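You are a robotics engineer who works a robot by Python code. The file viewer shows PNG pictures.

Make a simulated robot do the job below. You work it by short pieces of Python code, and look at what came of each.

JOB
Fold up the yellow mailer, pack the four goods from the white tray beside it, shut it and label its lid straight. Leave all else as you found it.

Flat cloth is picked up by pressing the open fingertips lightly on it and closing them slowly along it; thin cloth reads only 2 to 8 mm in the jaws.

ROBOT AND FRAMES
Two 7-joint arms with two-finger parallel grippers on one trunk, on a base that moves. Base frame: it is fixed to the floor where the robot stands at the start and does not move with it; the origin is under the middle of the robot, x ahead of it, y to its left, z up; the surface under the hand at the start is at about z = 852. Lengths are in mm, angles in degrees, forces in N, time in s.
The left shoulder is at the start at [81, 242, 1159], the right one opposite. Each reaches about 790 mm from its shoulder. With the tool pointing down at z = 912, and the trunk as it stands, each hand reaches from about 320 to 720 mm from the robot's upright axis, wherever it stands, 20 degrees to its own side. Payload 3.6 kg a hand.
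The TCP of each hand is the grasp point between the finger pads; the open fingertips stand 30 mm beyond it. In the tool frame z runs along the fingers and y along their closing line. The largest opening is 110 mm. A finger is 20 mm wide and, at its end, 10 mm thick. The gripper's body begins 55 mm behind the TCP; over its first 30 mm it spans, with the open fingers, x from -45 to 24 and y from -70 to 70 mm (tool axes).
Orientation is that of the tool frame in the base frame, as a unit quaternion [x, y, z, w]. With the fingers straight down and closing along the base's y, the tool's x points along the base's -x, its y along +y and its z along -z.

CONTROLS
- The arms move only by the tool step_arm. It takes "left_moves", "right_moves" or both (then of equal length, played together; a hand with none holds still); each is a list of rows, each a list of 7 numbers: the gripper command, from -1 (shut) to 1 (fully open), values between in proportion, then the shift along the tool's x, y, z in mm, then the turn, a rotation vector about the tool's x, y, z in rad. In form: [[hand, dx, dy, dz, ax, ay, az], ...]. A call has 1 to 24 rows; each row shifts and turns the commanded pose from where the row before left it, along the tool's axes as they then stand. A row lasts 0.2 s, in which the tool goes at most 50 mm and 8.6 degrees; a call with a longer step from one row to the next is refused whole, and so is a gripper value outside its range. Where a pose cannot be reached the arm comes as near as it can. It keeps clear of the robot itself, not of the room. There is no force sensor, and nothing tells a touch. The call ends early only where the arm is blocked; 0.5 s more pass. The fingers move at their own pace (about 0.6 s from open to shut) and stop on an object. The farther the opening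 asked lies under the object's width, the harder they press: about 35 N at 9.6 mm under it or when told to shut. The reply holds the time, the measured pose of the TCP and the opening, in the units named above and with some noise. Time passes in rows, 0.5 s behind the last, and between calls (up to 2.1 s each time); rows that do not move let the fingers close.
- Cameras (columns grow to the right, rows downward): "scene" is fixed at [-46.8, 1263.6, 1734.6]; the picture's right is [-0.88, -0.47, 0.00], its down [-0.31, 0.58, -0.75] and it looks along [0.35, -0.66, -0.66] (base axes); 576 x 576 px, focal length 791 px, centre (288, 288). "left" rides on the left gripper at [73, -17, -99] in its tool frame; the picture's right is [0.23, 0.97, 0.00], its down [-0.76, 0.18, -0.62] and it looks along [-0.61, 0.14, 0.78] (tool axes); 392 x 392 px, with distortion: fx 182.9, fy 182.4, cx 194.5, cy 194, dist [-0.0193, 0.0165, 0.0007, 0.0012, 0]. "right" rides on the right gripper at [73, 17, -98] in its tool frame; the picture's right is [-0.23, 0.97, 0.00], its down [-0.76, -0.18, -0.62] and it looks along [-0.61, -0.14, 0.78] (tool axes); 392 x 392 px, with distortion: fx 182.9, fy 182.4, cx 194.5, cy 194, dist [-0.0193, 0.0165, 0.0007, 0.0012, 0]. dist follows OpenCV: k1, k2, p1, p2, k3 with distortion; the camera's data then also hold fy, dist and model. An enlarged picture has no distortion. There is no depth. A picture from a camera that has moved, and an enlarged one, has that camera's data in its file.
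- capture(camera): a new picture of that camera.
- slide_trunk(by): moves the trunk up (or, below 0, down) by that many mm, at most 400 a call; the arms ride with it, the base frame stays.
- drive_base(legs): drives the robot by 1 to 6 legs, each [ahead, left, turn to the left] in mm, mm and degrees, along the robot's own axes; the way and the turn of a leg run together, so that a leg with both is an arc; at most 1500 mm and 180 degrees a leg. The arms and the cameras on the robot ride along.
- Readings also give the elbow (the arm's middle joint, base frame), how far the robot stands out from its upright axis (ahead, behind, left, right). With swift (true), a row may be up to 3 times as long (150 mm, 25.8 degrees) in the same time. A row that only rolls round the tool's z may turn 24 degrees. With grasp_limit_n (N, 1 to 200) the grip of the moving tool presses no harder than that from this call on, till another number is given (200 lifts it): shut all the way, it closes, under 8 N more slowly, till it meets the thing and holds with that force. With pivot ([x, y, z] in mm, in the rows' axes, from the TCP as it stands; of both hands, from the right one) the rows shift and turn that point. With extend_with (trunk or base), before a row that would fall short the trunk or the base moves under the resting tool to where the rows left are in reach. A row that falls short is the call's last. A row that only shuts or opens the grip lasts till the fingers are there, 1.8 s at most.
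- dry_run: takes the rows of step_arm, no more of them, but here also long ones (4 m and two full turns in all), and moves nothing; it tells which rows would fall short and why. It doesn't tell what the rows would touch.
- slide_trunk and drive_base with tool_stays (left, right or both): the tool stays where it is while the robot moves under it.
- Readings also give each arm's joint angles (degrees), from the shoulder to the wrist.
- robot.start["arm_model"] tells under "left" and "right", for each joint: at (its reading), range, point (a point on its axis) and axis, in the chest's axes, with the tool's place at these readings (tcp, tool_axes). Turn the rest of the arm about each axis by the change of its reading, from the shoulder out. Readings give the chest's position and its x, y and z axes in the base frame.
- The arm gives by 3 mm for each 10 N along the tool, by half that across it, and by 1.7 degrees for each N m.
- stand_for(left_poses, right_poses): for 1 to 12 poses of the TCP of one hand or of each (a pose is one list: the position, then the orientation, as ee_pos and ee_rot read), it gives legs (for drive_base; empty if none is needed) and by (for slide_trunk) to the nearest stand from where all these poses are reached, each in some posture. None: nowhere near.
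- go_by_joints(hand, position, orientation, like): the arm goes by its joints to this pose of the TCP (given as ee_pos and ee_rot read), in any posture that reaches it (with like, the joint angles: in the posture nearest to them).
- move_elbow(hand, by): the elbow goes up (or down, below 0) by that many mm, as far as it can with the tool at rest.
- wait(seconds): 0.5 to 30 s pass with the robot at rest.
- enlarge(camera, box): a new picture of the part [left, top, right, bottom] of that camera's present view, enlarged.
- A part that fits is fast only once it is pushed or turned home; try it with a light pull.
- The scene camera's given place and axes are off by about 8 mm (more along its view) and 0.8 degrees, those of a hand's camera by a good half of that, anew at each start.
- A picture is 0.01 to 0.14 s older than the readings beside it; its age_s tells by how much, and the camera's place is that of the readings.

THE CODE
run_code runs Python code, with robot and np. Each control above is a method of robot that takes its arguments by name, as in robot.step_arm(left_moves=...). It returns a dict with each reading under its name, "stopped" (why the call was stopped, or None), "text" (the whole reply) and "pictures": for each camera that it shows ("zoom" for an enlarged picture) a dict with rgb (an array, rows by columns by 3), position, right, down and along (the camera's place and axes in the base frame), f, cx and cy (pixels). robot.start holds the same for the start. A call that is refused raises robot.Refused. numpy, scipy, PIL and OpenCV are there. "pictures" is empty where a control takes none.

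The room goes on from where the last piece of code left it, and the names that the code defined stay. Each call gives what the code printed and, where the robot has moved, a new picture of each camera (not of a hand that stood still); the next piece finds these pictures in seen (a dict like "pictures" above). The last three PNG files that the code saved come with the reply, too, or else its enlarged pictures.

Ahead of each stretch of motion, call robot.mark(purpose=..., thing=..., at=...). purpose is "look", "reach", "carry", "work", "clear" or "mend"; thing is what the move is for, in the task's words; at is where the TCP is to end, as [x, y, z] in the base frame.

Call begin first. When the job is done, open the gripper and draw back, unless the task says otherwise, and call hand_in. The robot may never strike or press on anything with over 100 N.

Request:
begin()

```text
The code runs in /workdir/runs/start0.
clock: 0.0
left_ee_pos: [343.8, 441.6, 1040.2]
left_ee_rot: [0.0, 1.0, 0.0, -0.001]
left_grip_width: 109.9
left_joint angles: [21.7, 121.6, -18.6, 123.2, 138.4, -83.1, 44.2]
left_elbow: [78.2, 512.0, 1315.2]
right_ee_pos: [348.3, -3.7, 1092.1]
right_ee_rot: [0.0, 1.0, 0.001, 0.001]
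right_grip_width: 110.0
right_joint angles: [132.6, 14.2, -97.4, 113.4, 148.4, -94.8, 122.8]
right_elbow: [343.7, -289.4, 1321.9]
trunk travel left (down, up): [-275.0, 488.0]
robot x, y, heading: [0.4, -0.8, 0.1]
stands out: [422.0, 281.0, 587.0, 348.0]
chest position: [62.4, 0.4, 1161.9]
chest axes: [[0.9852, 0.0, -0.1712], [0.0, 1.0, -0.0002], [0.1712, 0.0002, 0.9852]]
at 0 s; pictures: scene, right, left
```

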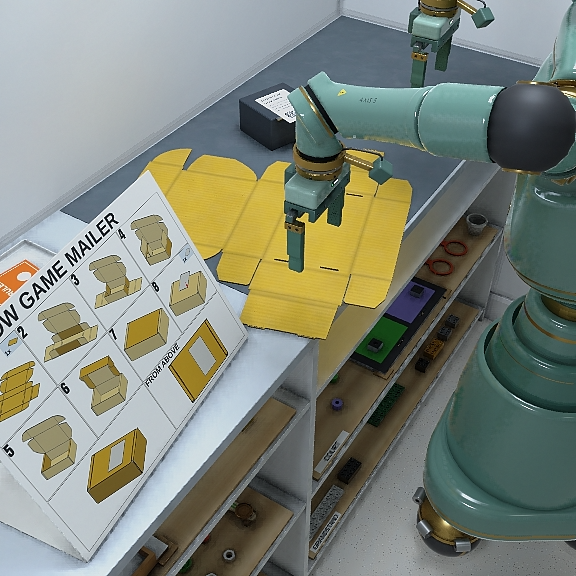

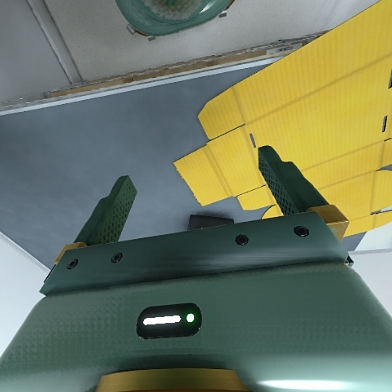

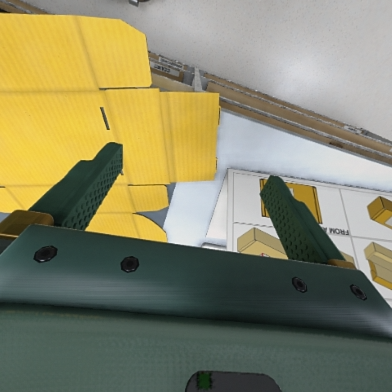

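```python
print(robot.start.keys())
print(robot.start['text'] if 'text' in robot.start else '')
for k,v in robot.start['pictures'].items():
    print(k,{a:b for a,b in v.items() if a!='rgb'})
print(robot.start['arm_model'])
from PIL import Image
def sv(r,name,cam='zoom'):
    Image.fromarray(r['pictures'][cam]['rgb']).save(name)
r=robot.enlarge(camera='scene',box=[0,160,260,420]); sv(r,'a.png'); print({a:b for a,b in r['pictures']['zoom'].items() if a!='rgb'}, r['pictures']['zoom']['rgb'].shape)
r=robot.enlarge(camera='scene',box=[0,320,250,570]); sv(r,'b.png')
r=robot.enlarge(camera='scene',box=[130,70,430,370]); sv(r,'c.png')
```

```text
dict_keys(['stopped', 'text', 'clock', 'left_ee_pos', 'left_ee_rot', 'left_grip_width', 'left_joint angles', 'left_elbow', 'right_ee_pos', 'right_ee_rot', 'right_grip_width', 'right_joint angles', 'right_elbow', 'trunk travel left (down, up)', 'robot x, y, heading', 'stands out', 'chest position', 'chest axes', 'pictures', 'arm_model'])
clock: 0.0
left_ee_pos: [343.8, 441.6, 1040.2]
left_ee_rot: [0.0, 1.0, 0.0, -0.001]
left_grip_width: 109.9
left_joint angles: [21.7, 121.6, -18.6, 123.2, 138.4, -83.1, 44.2]
left_elbow: [78.2, 512.0, 1315.2]
right_ee_pos: [348.3, -3.7, 1092.1]
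right_ee_rot: [0.0, 1.0, 0.001, 0.001]
right_grip_width: 110.0
right_joint angles: [132.6, 14.2, -97.4, 113.4, 148.4, -94.8, 122.8]
right_elbow: [343.7, -289.4, 1321.9]
trunk travel left (down, up): [-275.0, 488.0]
robot x, y, heading: [0.4, -0.8, 0.1]
stands out: [422.0, 281.0, 587.0, 348.0]
chest position: [62.4, 0.4, 1161.9]
chest axes: [[0.9852, 0.0, -0.1712], [0.0, 1.0, -0.0002], [0.1712, 0.0002, 0.9852]]
scene {'position': array([ -46.8, 1263.6, 1734.6]), 'right': array([-0.8811, -0.4729,  0.    ]), 'down': array([-0.3133,  0.5838, -0.749 ]), 'along': array([ 0.3542, -0.6599, -0.6626]), 'f': 791.3, 'cx': 288.0, 'cy': 288.0, 'age_s': 0.113}
right {'position': array([ 276.3,   14.8, 1191.2]), 'right': array([2.266e-01, 9.740e-01, 1.000e-04]), 'down': array([ 0.7598, -0.1768,  0.6256]), 'along': array([ 0.6094, -0.1417, -0.7802]), 'f': 182.9, 'cx': 194.5, 'cy': 194.0, 'fy': 182.4, 'dist': array([-0.0193,  0.0165,  0.0007,  0.0012,  0.    ]), 'model': 'radial', 'age_s': 0.025}
left {'position': array([ 269.2,  425.3, 1137.5]), 'right': array([-2.263e-01,  9.741e-01, -4.000e-04]), 'down': array([0.7621, 0.1774, 0.6226]), 'along': array([ 0.6065,  0.1406, -0.7825]), 'f': 182.9, 'cx': 194.5, 'cy': 194.0, 'fy': 182.4, 'dist': array([-0.0193,  0.0165,  0.0007,  0.0012,  0.    ]), 'model': 'radial', 'age_s': 0.039}
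{'left': {'at': [21.73, 121.56, -18.64, 123.19, 138.4, -83.12, 44.22], 'range': [[-66.0, 170.0], [-23.0, 147.0], [-147.0, 147.0], [2.0, 144.0], [-164.0, 164.0], [-164.0, 164.0], [-172.0, 172.0]], 'point': [[19.4, 173.5, 0.2], [19.4, 241.5, 0.2], [1.3, 321.2, 45.8], [-12.5, 512.2, 154.8], [83.9, 505.6, 151.3], [265.4, 441.6, 115.3], [274.9, 441.6, 61.1]], 'axis': [[0.0, -1.0, -0.0002], [0.9288, 0.0, 0.3707], [0.1941, -0.852, -0.4863], [0.0025, 0.4961, -0.8682], [-0.9272, 0.3264, 0.1839], [-0.6807, -0.6206, 0.3892], [-0.1713, -0.0002, 0.9852]], 'slides': [False, False, False, False, False, False, False], 'tcp': [298.0, 441.7, -71.9], 'tool_axes': [[-0.9852, 0.0001, -0.1713], [0.0001, 1.0, 0.0002], [0.1713, 0.0002, -0.9852]]}, 'right': {'at': [132.65, 14.2, -97.41, 113.36, 148.44, -94.83, 122.78], 'range': [[-66.0, 170.0], [-23.0, 147.0], [-147.0, 147.0], [2.0, 144.0], [-164.0, 164.0], [-164.0, 164.0], [-172.0, 172.0]], 'point': [[19.4, -173.9, 0.2], [19.4, -241.9, 0.1], [86.2, -264.9, 61.7], [249.6, -290.5, 207.2], [268.2, -195.6, 207.5], [260.7, -3.7, 169.1], [270.3, -3.7, 115.0]], 'axis': [[0.0, -1.0, -0.0002], [0.6778, 0.0002, -0.7352], [0.7128, -0.2454, 0.6571], [-0.6489, 0.1249, 0.7505], [-0.0382, 0.9798, -0.1961], [0.8041, 0.4686, -0.366], [0.1735, 0.0005, -0.9848]], 'slides': [False, False, False, False, False, False, False], 'tcp': [293.7, -3.6, -18.0], 'tool_axes': [[-0.9848, 0.0007, -0.1735], [0.0006, 1.0, 0.0007], [0.1735, 0.0005, -0.9848]]}}
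{'position': array([ -46.8, 1263.6, 1734.6]), 'right': array([-0.8811, -0.4729,  0.    ]), 'down': array([-0.3133,  0.5838, -0.749 ]), 'along': array([ 0.3542, -0.6599, -0.6626]), 'f': 1753.0, 'cx': 638.0, 'cy': 283.6, 'age_s': 0.113} (576, 576, 3)
at 0 s; pictures: a.png, b.png, c.png
```

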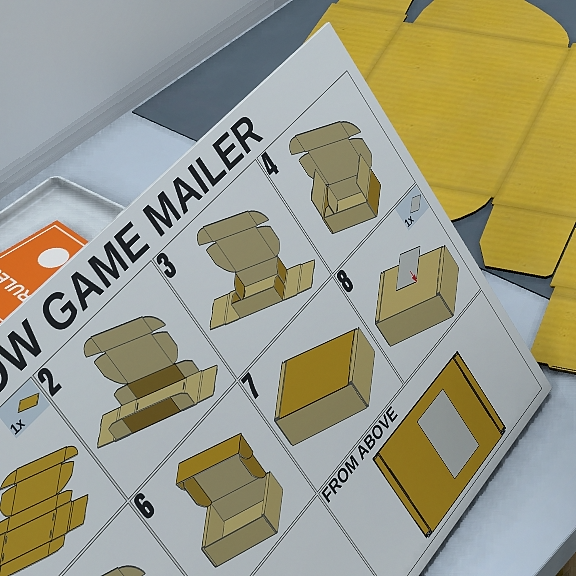

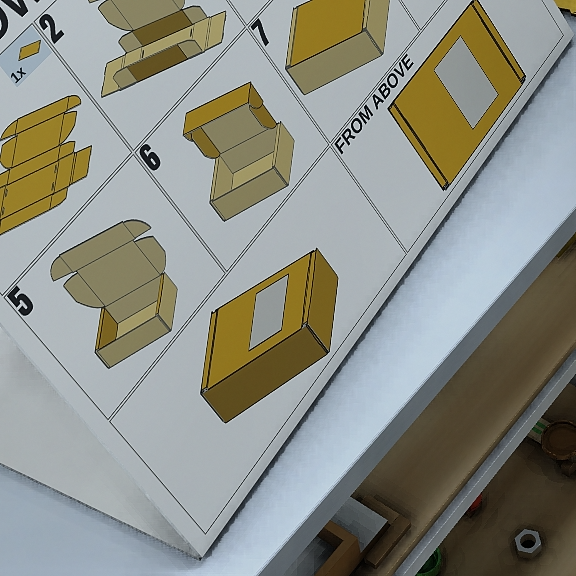

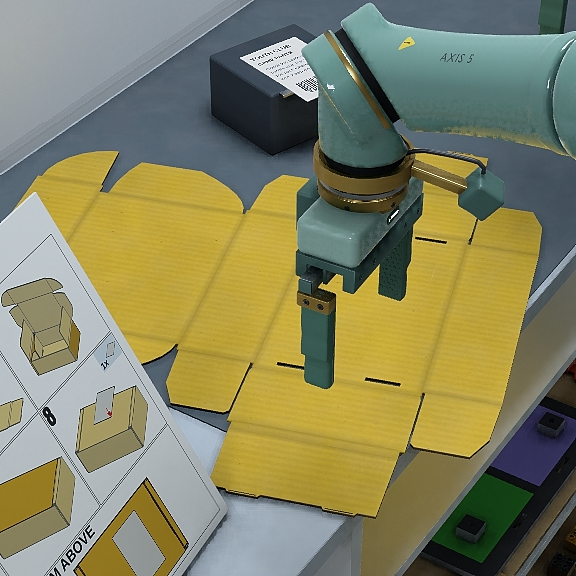

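```python
r=robot.enlarge(camera='scene',box=[30,275,130,375]); sv(r,'a.png')
r=robot.enlarge(camera='scene',box=[85,205,185,305]); sv(r,'b.png')
r=robot.enlarge(camera='scene',box=[10,350,140,480]); sv(r,'c.png')
```

```text
at 0 s; pictures: a.png, b.png, c.png
```

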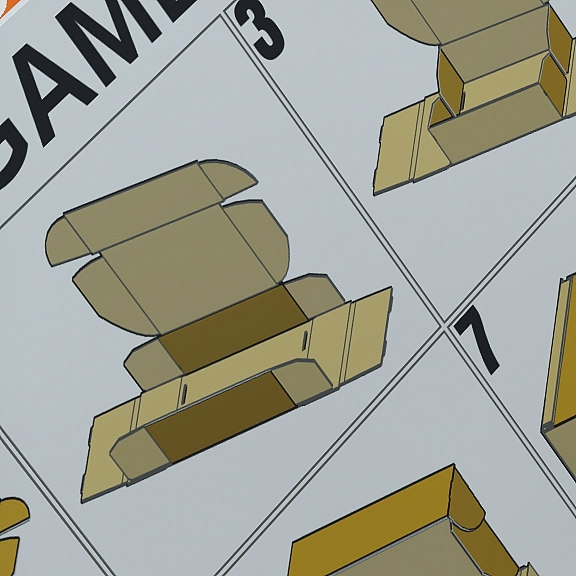

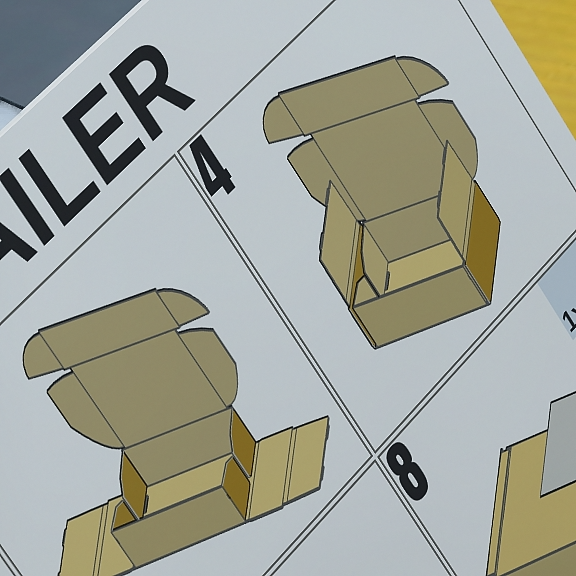

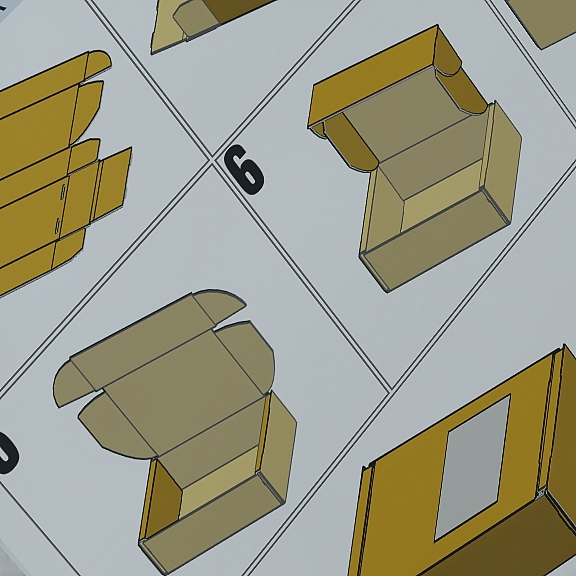

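```python
r=robot.enlarge(camera='scene',box=[225,65,325,165]); sv(r,'a.png')
r=robot.enlarge(camera='scene',box=[0,220,100,320]); sv(r,'b.png')
r=robot.enlarge(camera='scene',box=[115,260,255,400]); sv(r,'c.png')
```

```text
at 0 s; pictures: a.png, b.png, c.png
```

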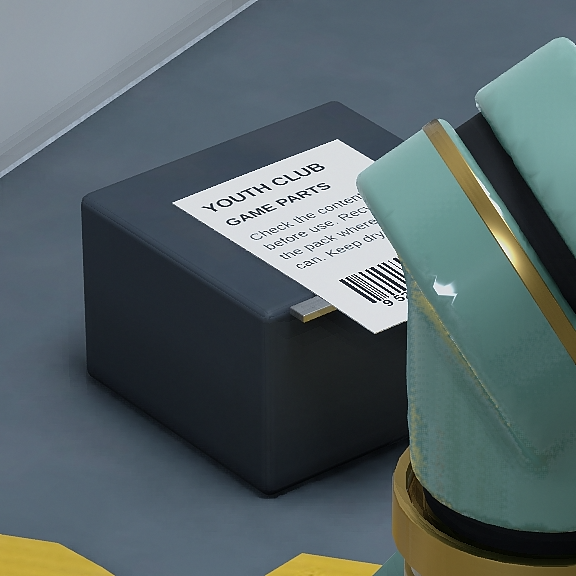

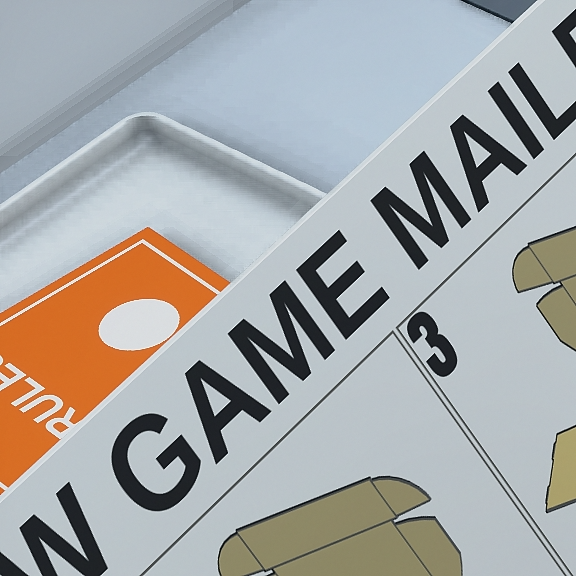

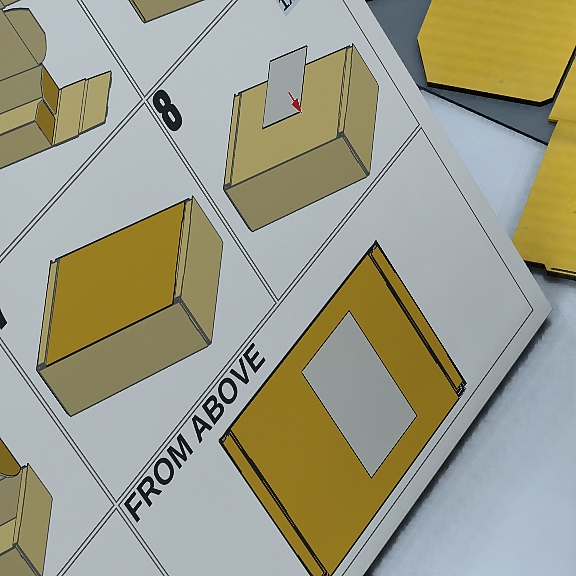

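```python
import cv2, json
from PIL import Image, ImageDraw
from scipy.spatial.transform import Rotation as Rot
def proj(p,P):
    P=np.atleast_2d(np.array(P,float))-p['position']
    x=P@p['right']; y=P@p['down']; z=P@p['along']
    x=x/z; y=y/z
    if p.get('dist') is not None:
        k1,k2,p1,p2,k3=p['dist']; r2=x*x+y*y
        d=1+k1*r2+k2*r2*r2+k3*r2**3
        x,y=x*d+2*p1*x*y+p2*(r2+2*x*x), y*d+p1*(r2+2*y*y)+2*p2*x*y
    u=p['f']*x+p['cx']; v=p.get('fy',p['f'])*y+p['cy']
    u=np.where(z>0,u,-1e4)
    return np.stack([u,v],-1)
def ray(p,u,v):
    x=(u-p['cx'])/p['f']; y=(v-p['cy'])/p.get('fy',p['f'])
    if p.get('dist') is not None:
        x,y=cv2.undistortPoints(np.array([[[x,y]]],float),np.eye(3),np.array(p['dist']))[0,0]
    d=x*p['right']+y*p['down']+p['along']
    return d/np.linalg.norm(d)
def onz(p,u,v,z):
    d=ray(p,u,v); t=(z-p['position'][2])/d[2]
    return p['position']+t*d
def ortho(p,x0,x1,y0,y1,z,s=1.0,grid=50):
    # image: up = +x, left = +y
    xs=np.arange(x1,x0,-1/s); ys=np.arange(y1,y0,-1/s)
    X,Y=np.meshgrid(xs,ys,indexing='ij')
    uv=proj(p,np.stack([X.ravel(),Y.ravel(),np.full(X.size,z)],1)).reshape(X.shape+(2,)).astype(np.float32)
    im=cv2.remap(p['rgb'],uv[...,0]-0.5,uv[...,1]-0.5,cv2.INTER_CUBIC)
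    im=Image.fromarray(im); d=ImageDraw.Draw(im)
    if grid:
        for x in range(int(np.ceil(x0/grid))*grid,int(x1),grid):
            d.line([(0,(x1-x)*s),(8,(x1-x)*s)],fill=(255,0,0)); d.text((10,(x1-x)*s-5),str(x),fill=(255,0,0))
            for y in range(int(np.ceil(y0/grid))*grid,int(y1),grid):
                u,v=(y1-y)*s,(x1-x)*s; d.ellipse([u-1,v-1,u+1,v+1],fill=(255,0,0))
        for y in range(int(np.ceil(y0/grid))*grid,int(y1),grid):
            d.text(((y1-y)*s-8,2),str(y),fill=(255,0,0))
    return im
P0=robot.start['pictures']
ortho(P0['scene'],100,1000,-250,1000,853,0.9).save('a.png')
ortho(P0['left'],150,800,0,800,853,1.2).save('b.png')
ortho(P0['right'],150,800,-300,500,853,1.2).save('c.png')
```

```text
at 0 s; pictures: a.png, b.png, c.png
```

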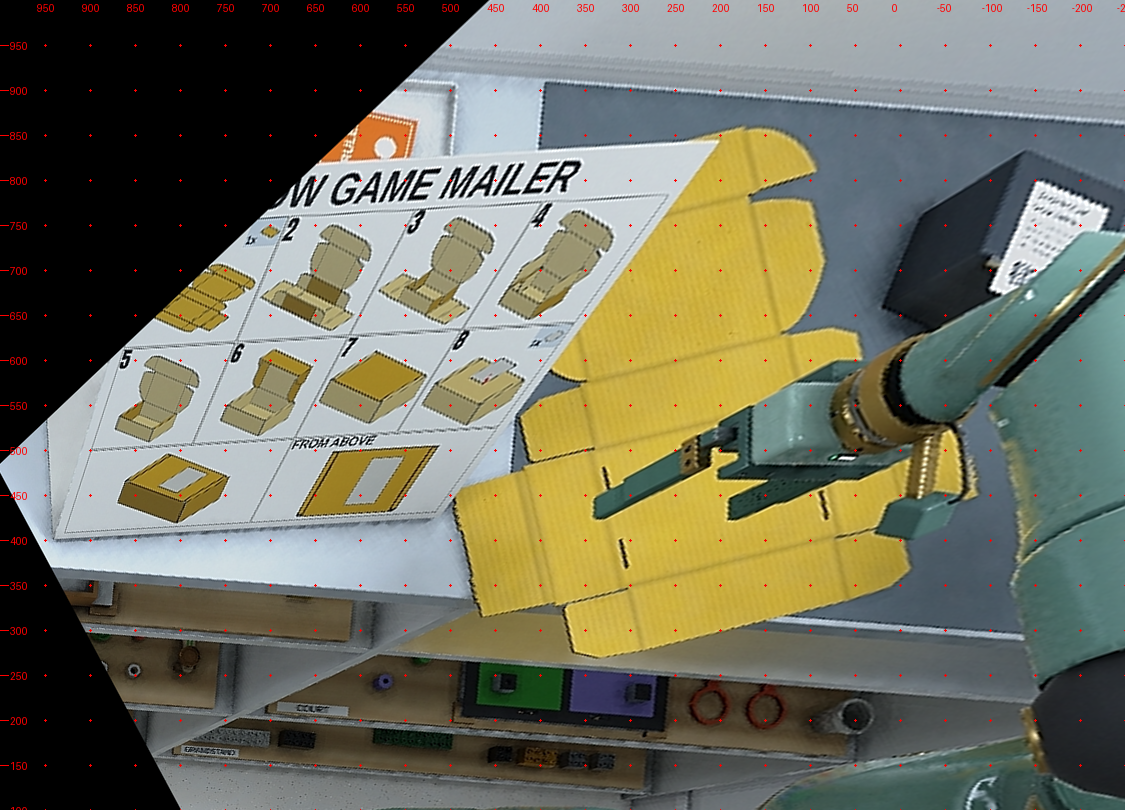

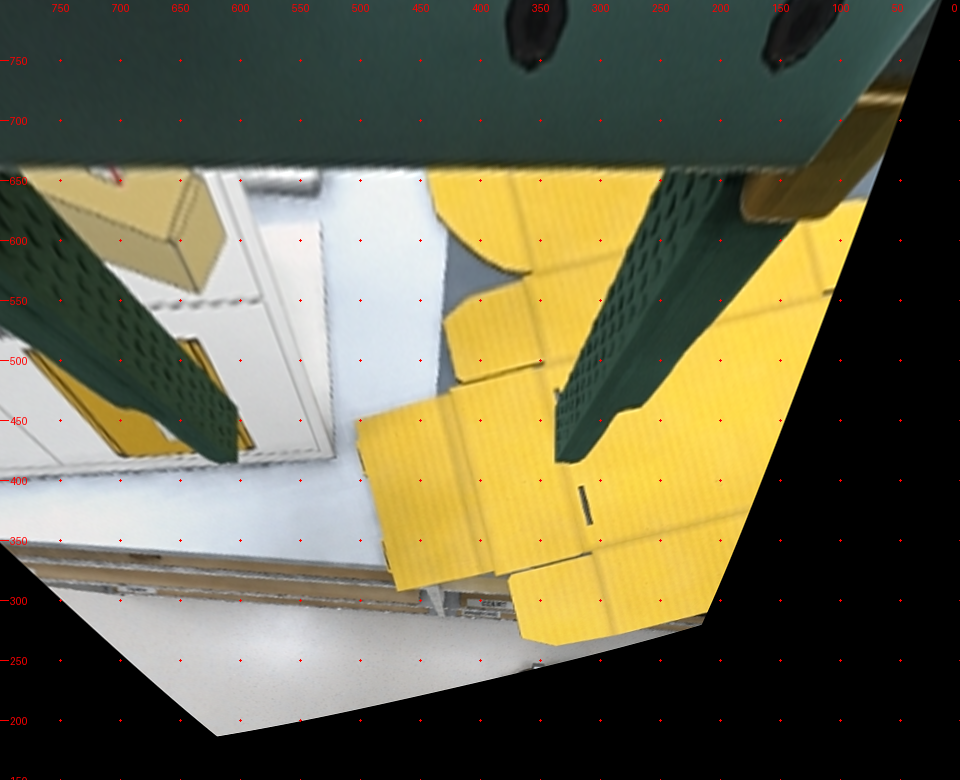

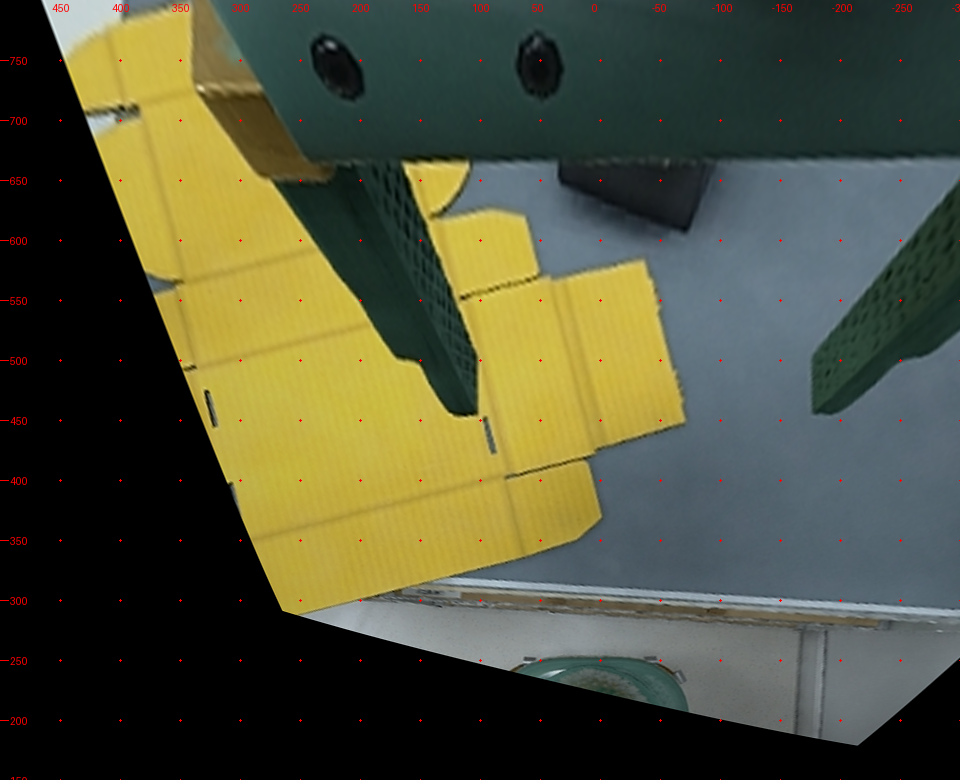

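```python
def zoom(cam,box,name=None):
    r=robot.enlarge(camera=cam,box=box); p=r['pictures']['zoom']
    if name: Image.fromarray(p['rgb']).save(name)
    return p
zl=zoom('left',[0,0,250,250],'a.png')
zr=zoom('right',[160,0,392,232],'b.png')
zl2=zoom('left',[150,130,392,372],'c.png')
print({a:b for a,b in zl.items() if a!='rgb'},zl['rgb'].shape)
```

```text
{'position': array([ 269.2,  425.3, 1137.5]), 'right': array([-2.263e-01,  9.741e-01, -4.000e-04]), 'down': array([0.7621, 0.1774, 0.6226]), 'along': array([ 0.6065,  0.1406, -0.7825]), 'f': 285.6, 'cx': 304.7, 'cy': 303.9, 'age_s': 0.039} (392, 392, 3)
at 0 s; pictures: a.png, b.png, c.png
```

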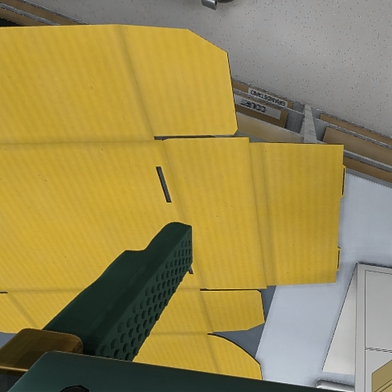

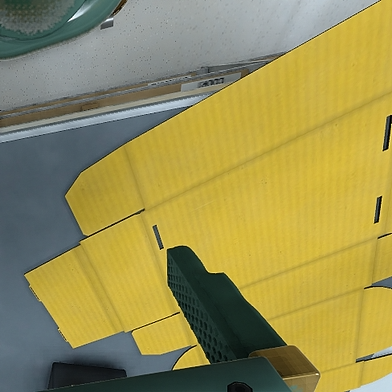

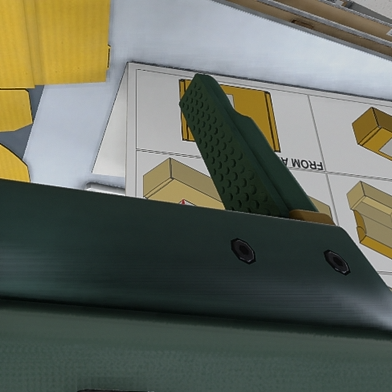

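```python
def mosaic(cam,box=None,k=3):
    # high-res undistorted picture made of tiles
    N=576 if cam=='scene' else 392
    if box is None: box=[0,0,N,N]
    t=N/k
    tiles=[]
    nx=int(np.ceil((box[2]-box[0])/(t*0.9))); ny=int(np.ceil((box[3]-box[1])/(t*0.9)))
    for i in range(nx):
        for j in range(ny):
            l=min(box[0]+i*t*0.9,N-t); tp=min(box[1]+j*t*0.9,N-t)
            tiles.append(zoom(cam,[int(l),int(tp),int(l+t),int(tp+t)]))
    return tiles
def sample(tiles,P):
    out=np.zeros(P.shape[:2]+(3,),np.uint8); best=np.full(P.shape[:2],-1.0)
    for p in tiles:
        uv=proj(p,P.reshape(-1,3)).reshape(P.shape[:2]+(2,)).astype(np.float32)
        H,W=p['rgb'].shape[:2]
        m=np.minimum(np.minimum(uv[...,0],W-uv[...,0]),np.minimum(uv[...,1],H-uv[...,1]))
        im=cv2.remap(p['rgb'],uv[...,0]-0.5,uv[...,1]-0.5,cv2.INTER_CUBIC)
        s=(m>0)&(m>best); out[s]=im[s]; best[s]=m[s]
    return out
def orthoF(tiles,O,ang,a0,a1,b0,b1,z,s=1.5,grid=50,enh=False):
    # frame: a (ahead, up in the picture), b (left)
    c,sn=np.cos(np.radians(ang)),np.sin(np.radians(ang))
    A,B=np.meshgrid(np.arange(a1,a0,-1/s),np.arange(b1,b0,-1/s),indexing='ij')
    P=np.stack([O[0]+c*A-sn*B,O[1]+sn*A+c*B,np.full(A.shape,z)],-1)
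    im=sample(tiles,P)
    if enh:
        lab=cv2.cvtColor(im,cv2.COLOR_RGB2LAB); lab[...,0]=cv2.createCLAHE(3,(4,4)).apply(lab[...,0]); im=cv2.cvtColor(lab,cv2.COLOR_LAB2RGB)
    im=Image.fromarray(im); d=ImageDraw.Draw(im)
    for x in range(int(np.ceil(a0/grid))*grid,int(a1),grid):
        d.text((3,(a1-x)*s-5),str(x),fill=(255,0,0))
        for y in range(int(np.ceil(b0/grid))*grid,int(b1),grid):
            u,v=(b1-y)*s,(a1-x)*s; d.ellipse([u-1,v-1,u+1,v+1],fill=(255,0,0))
    for y in range(int(np.ceil(b0/grid))*grid,int(b1),grid):
        d.text(((b1-y)*s-8,2),str(y),fill=(255,0,0))
    return im
TS=mosaic('scene',[130,70,430,350],k=4); TL=mosaic('left',[0,0,260,260]); TR=mosaic('right',[160,0,392,260])
O=[450,207]; ang=13.3
orthoF(TS,O,ang,-180,420,-320,320,855,2).save('a.png')
orthoF(TL,O,ang,-180,420,-320,320,855,2).save('b.png')
orthoF(TR,O,ang,-180,420,-320,320,855,2).save('c.png')
```

```text
at 0 s; pictures: a.png, b.png, c.png
```

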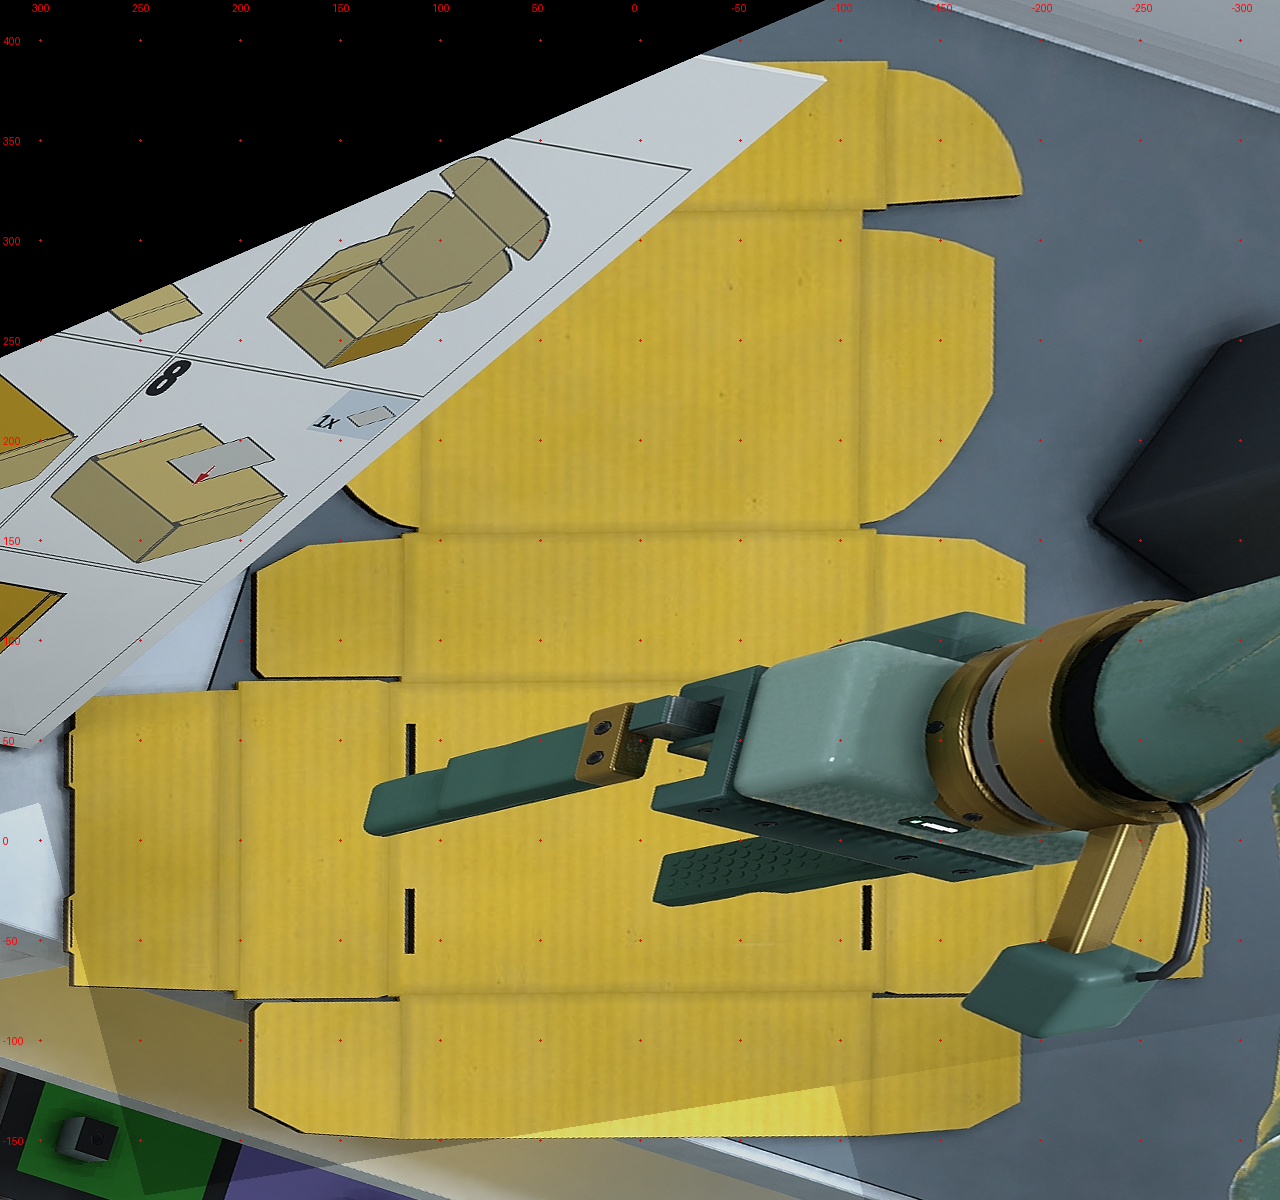

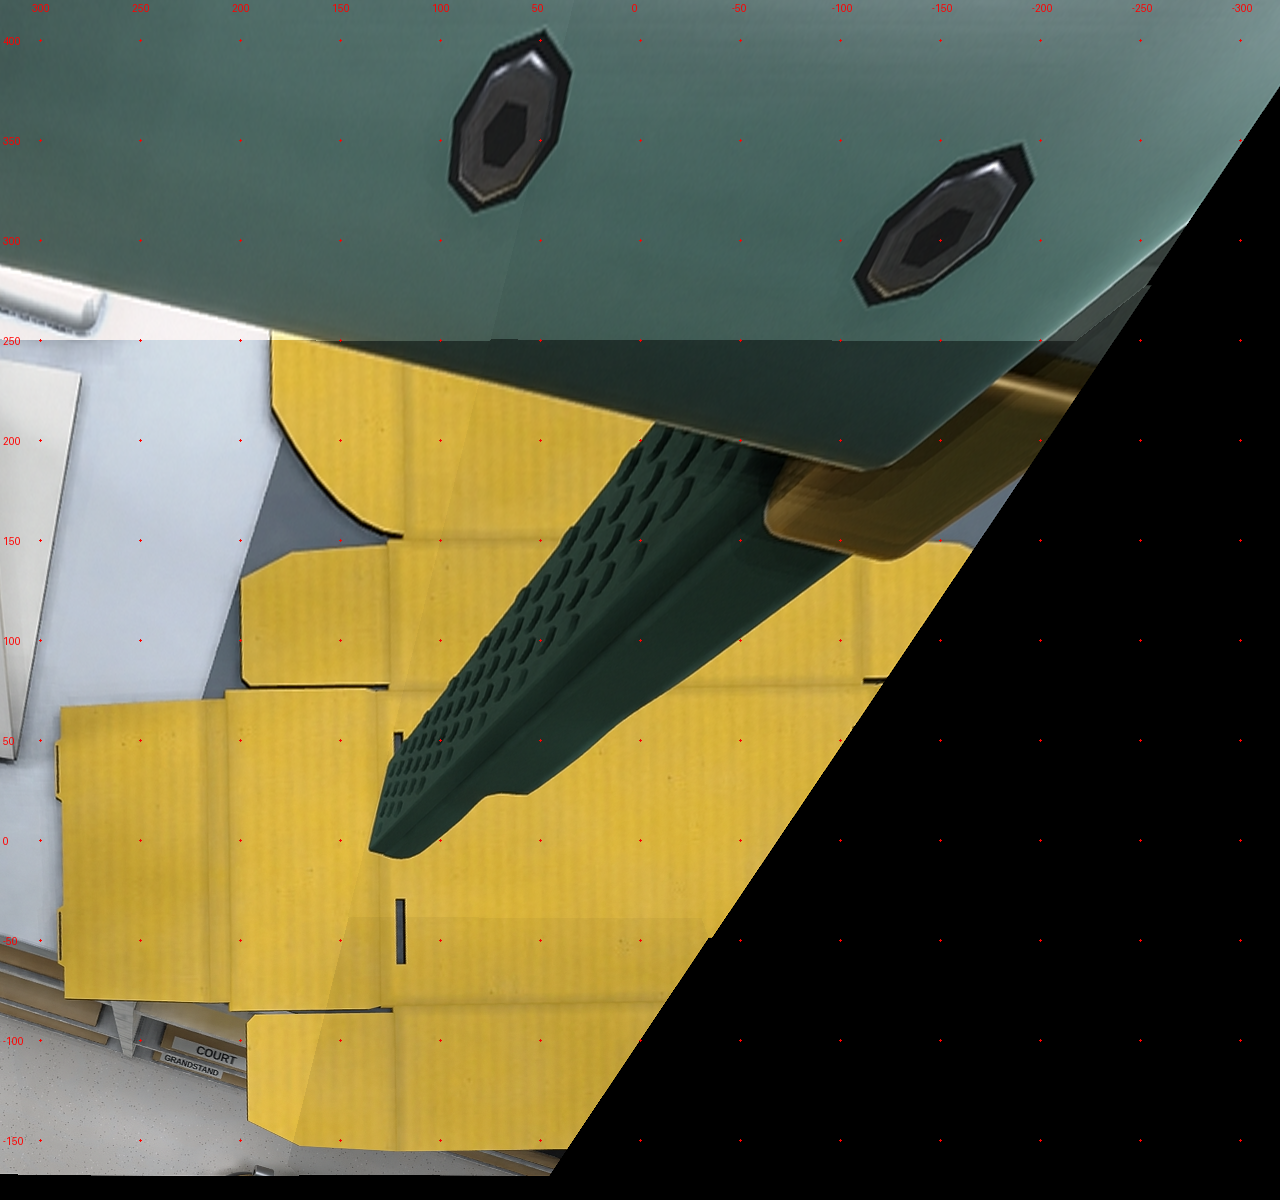

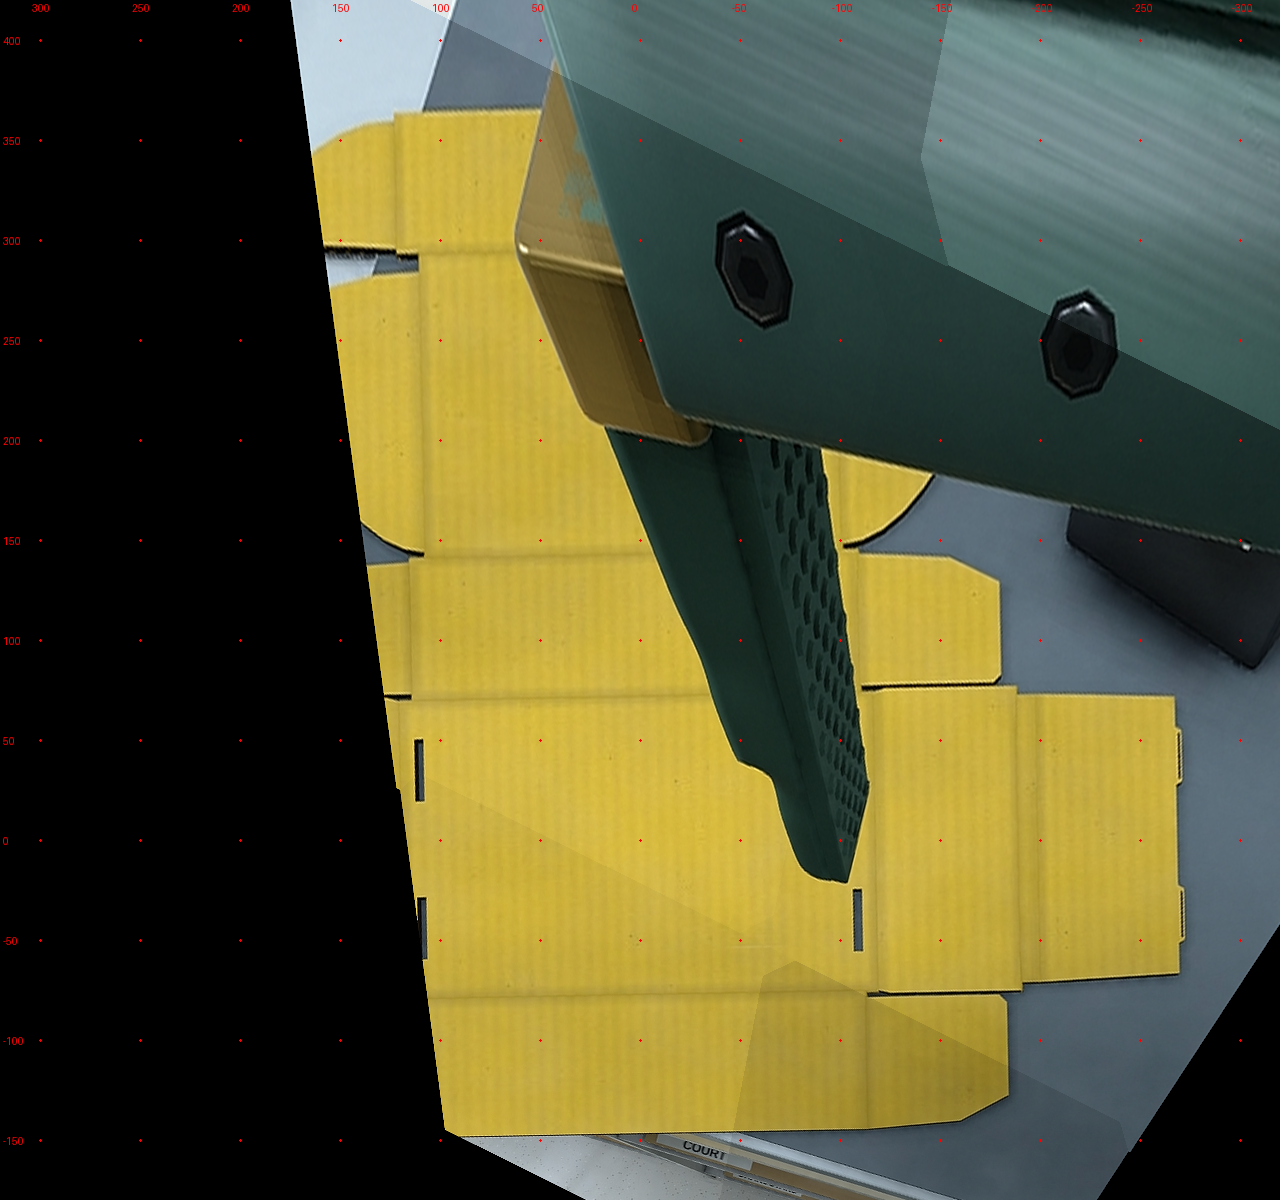

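```python
r=robot.capture(camera='left'); print(r.keys()); print(r['text'])
for i in range(4):
    r=robot.capture(camera='left'); p=r['pictures']['left']; print(p['position'],p['along'],p['right'])
zoom('left',[70,125,150,205],'a.png')
zoom('scene',[270,200,350,280],'b.png')
zoom('scene',[70,415,166,511],'c.png')
r=robot.dry_run(left_moves=[[1,0,0,50,0,0,0]]); print(r)
```

```text
dict_keys(['stopped', 'text', 'taken', 'pictures'])
taken
[ 269.2  425.3 1137.5] [ 0.6065  0.1406 -0.7825] [-2.263e-01  9.741e-01 -4.000e-04]
[ 269.2  425.3 1137.5] [ 0.6065  0.1406 -0.7825] [-2.263e-01  9.741e-01 -4.000e-04]
[ 269.2  425.3 1137.5] [ 0.6065  0.1406 -0.7825] [-2.263e-01  9.741e-01 -4.000e-04]
[ 269.2  425.3 1137.5] [ 0.6065  0.1406 -0.7825] [-2.263e-01  9.741e-01 -4.000e-04]
{'stopped': None, 'text': 'every row is in reach', 'every row is in reach': '', 'pictures': {}}
at 0 s; pictures: scene, a.png, b.png, c.png
```

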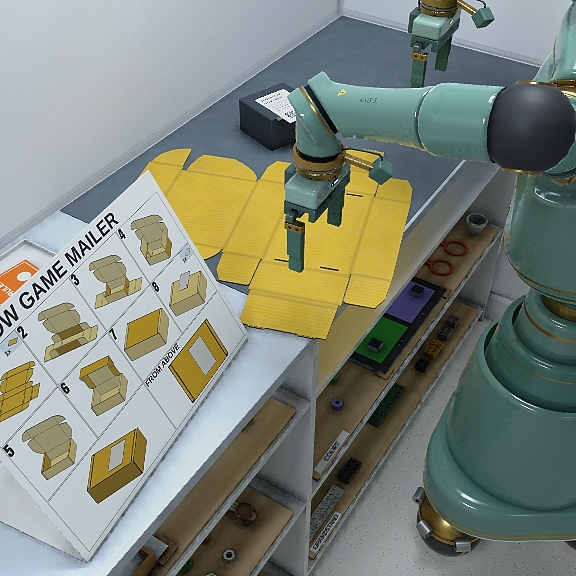

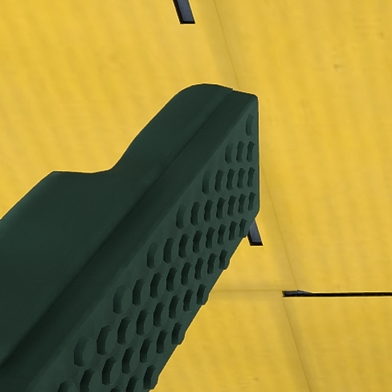

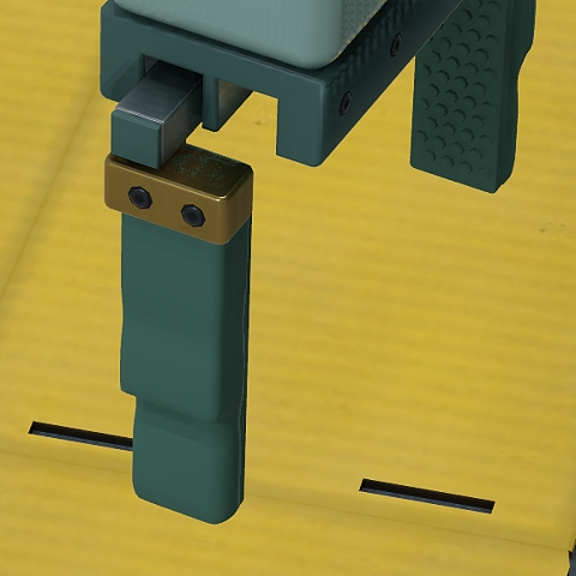

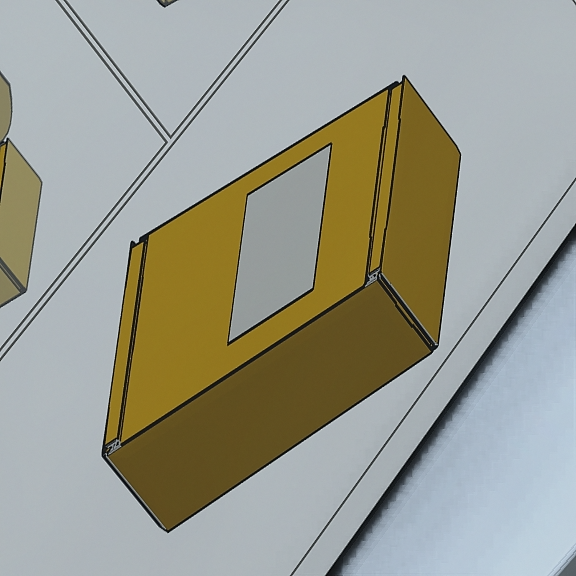

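```python
def mark(p,pts,name,col=(255,0,0),k=1):
    im=Image.fromarray(p['rgb']); 
    if k!=1: im=im.resize((im.width*k,im.height*k),Image.BICUBIC)
    d=ImageDraw.Draw(im)
    if len(pts):
        for u,v in proj(p,pts)*k: d.ellipse([u-2,v-2,u+2,v+2],outline=col)
    if name: im.save(name)
    return im
def pose(r,h): return np.array(r[h+'_ee_pos'],float), Rot.from_quat(r[h+'_ee_rot']).as_matrix()
tips=np.array([[x,y,30] for x in(-10,10) for y in(-55,55)],float)
S0=robot.start
pl,Rl=pose(S0,'left'); pr,Rr=pose(S0,'right')
Z={}
Z['sL']=zoom('scene',[270,200,350,280]); Z['sR']=zoom('scene',[390,30,460,100])
Z['l1']=zoom('left',[85,125,150,190]); Z['l2']=zoom('left',[240,160,305,225])
Z['r1']=zoom('right',[95,160,160,225]); Z['r2']=zoom('right',[235,130,300,195])
def hcat(ims):
    o=Image.new('RGB',(sum(i.width for i in ims),max(i.height for i in ims))); x=0
    for i in ims: o.paste(i,(x,0)); x+=i.width
    return o
hcat([mark(Z['sL'],pl+tips@Rl.T,None),mark(Z['sR'],pr+tips@Rr.T,None)]).save('a.png')
hcat([mark(Z[k],pl+tips@Rl.T,None) for k in('l1','l2')]).save('b.png')
hcat([mark(Z[k],pr+tips@Rr.T,None) for k in('r1','r2')]).save('c.png')
for h,(p_,R_) in (('left',(pl,Rl)),('right',(pr,Rr))):
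    c=P0[h]; print(h,R_.T@(c['position']-p_),R_.T@c['right'],R_.T@c['down'],R_.T@c['along'])
```

```text
left [ 74.79445061 -16.3        -97.15060555] [2.26298747e-01 9.74100000e-01 8.52598747e-04] [-0.76085328  0.1774     -0.62412295] [-0.60806379  0.1406      0.78128544]
right [ 71.8016934   18.6983066  -99.20660339] [-0.2265978  0.9739978  0.0023012] [-0.76105003 -0.17554997 -0.6244315 ] [-0.60783867 -0.14326133  0.78113228]
at 0 s; pictures: a.png, b.png, c.png
```

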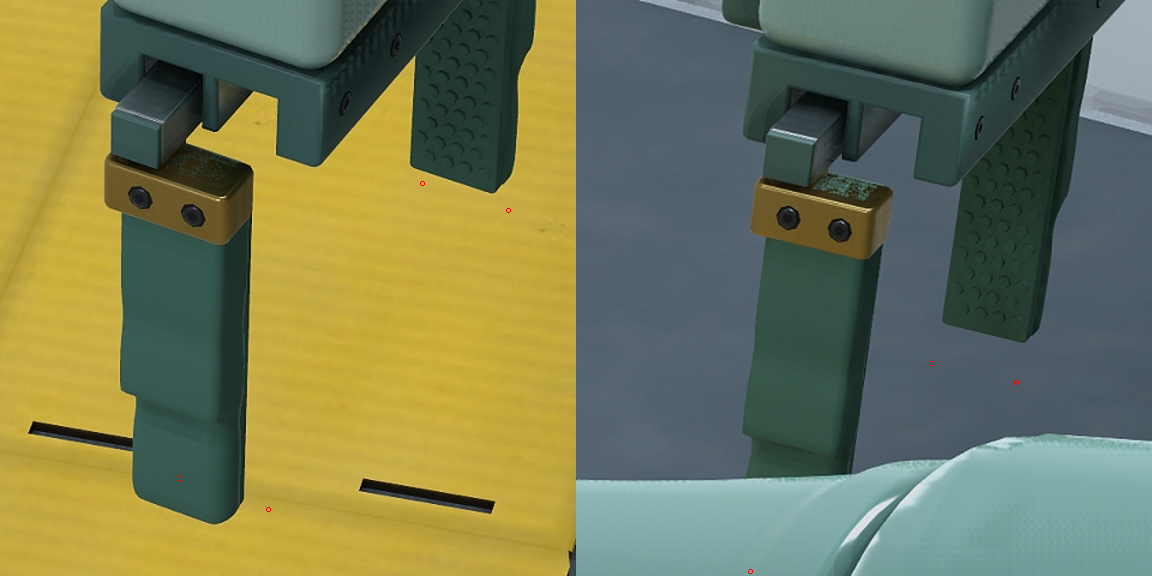

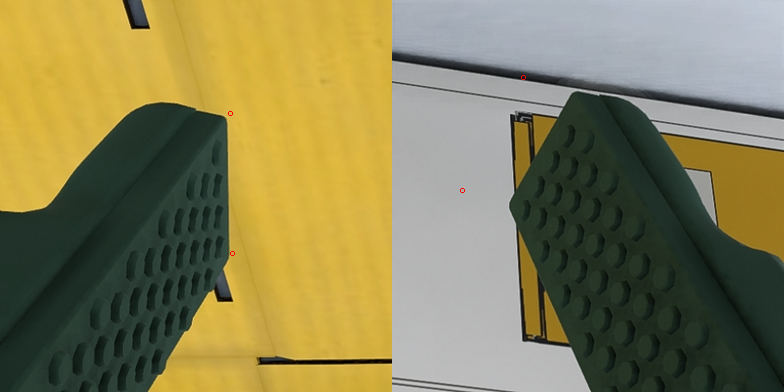

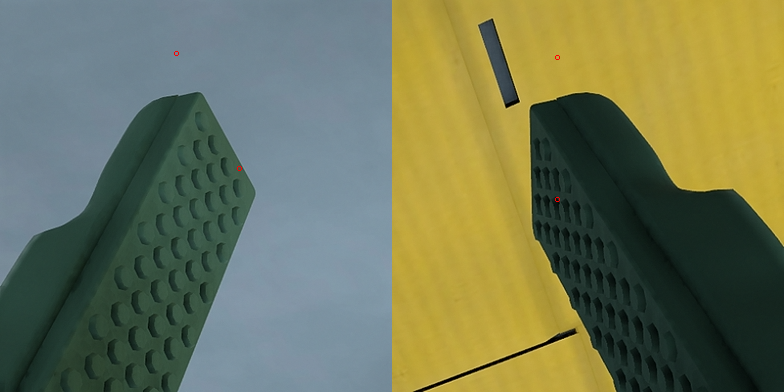

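```python
ims=[]
scr0={'left':[(45,253),(130,264),(300,284),(358,292)],'right':[(73,263),(117,258),(241,240),(301,231)]}
scr={}
for h in scr0:
    scr[h]=[]
    for (u,v) in scr0[h]:
        z=zoom(h,[u-30,v-30,u+30,v+30]); g=z['rgb'].astype(float).mean(2)
        g=cv2.GaussianBlur(g,(0,0),2)
        bg=np.median(g[100:292,100:292]); m=(g<bg*0.7).astype(np.uint8)
        m=cv2.morphologyEx(m,cv2.MORPH_CLOSE,np.ones((25,25),np.uint8))
        n,lab,st,ce=cv2.connectedComponentsWithStats(m)
        k=1+np.argmin(np.linalg.norm(ce[1:]-196,axis=1)+1000*(st[1:,4]<1000))
        c=ce[k]+0.5; scr[h].append((z,c))
        im=Image.fromarray(z['rgb']); ImageDraw.Draw(im).ellipse([c[0]-3,c[1]-3,c[0]+3,c[1]+3],outline=(255,0,0)); ims.append(im.crop((60,60,332,332)))
hcat(ims[:4]).save('a.png'); hcat(ims[4:]).save('b.png')
```

```text
at 0 s; pictures: a.png, b.png
```

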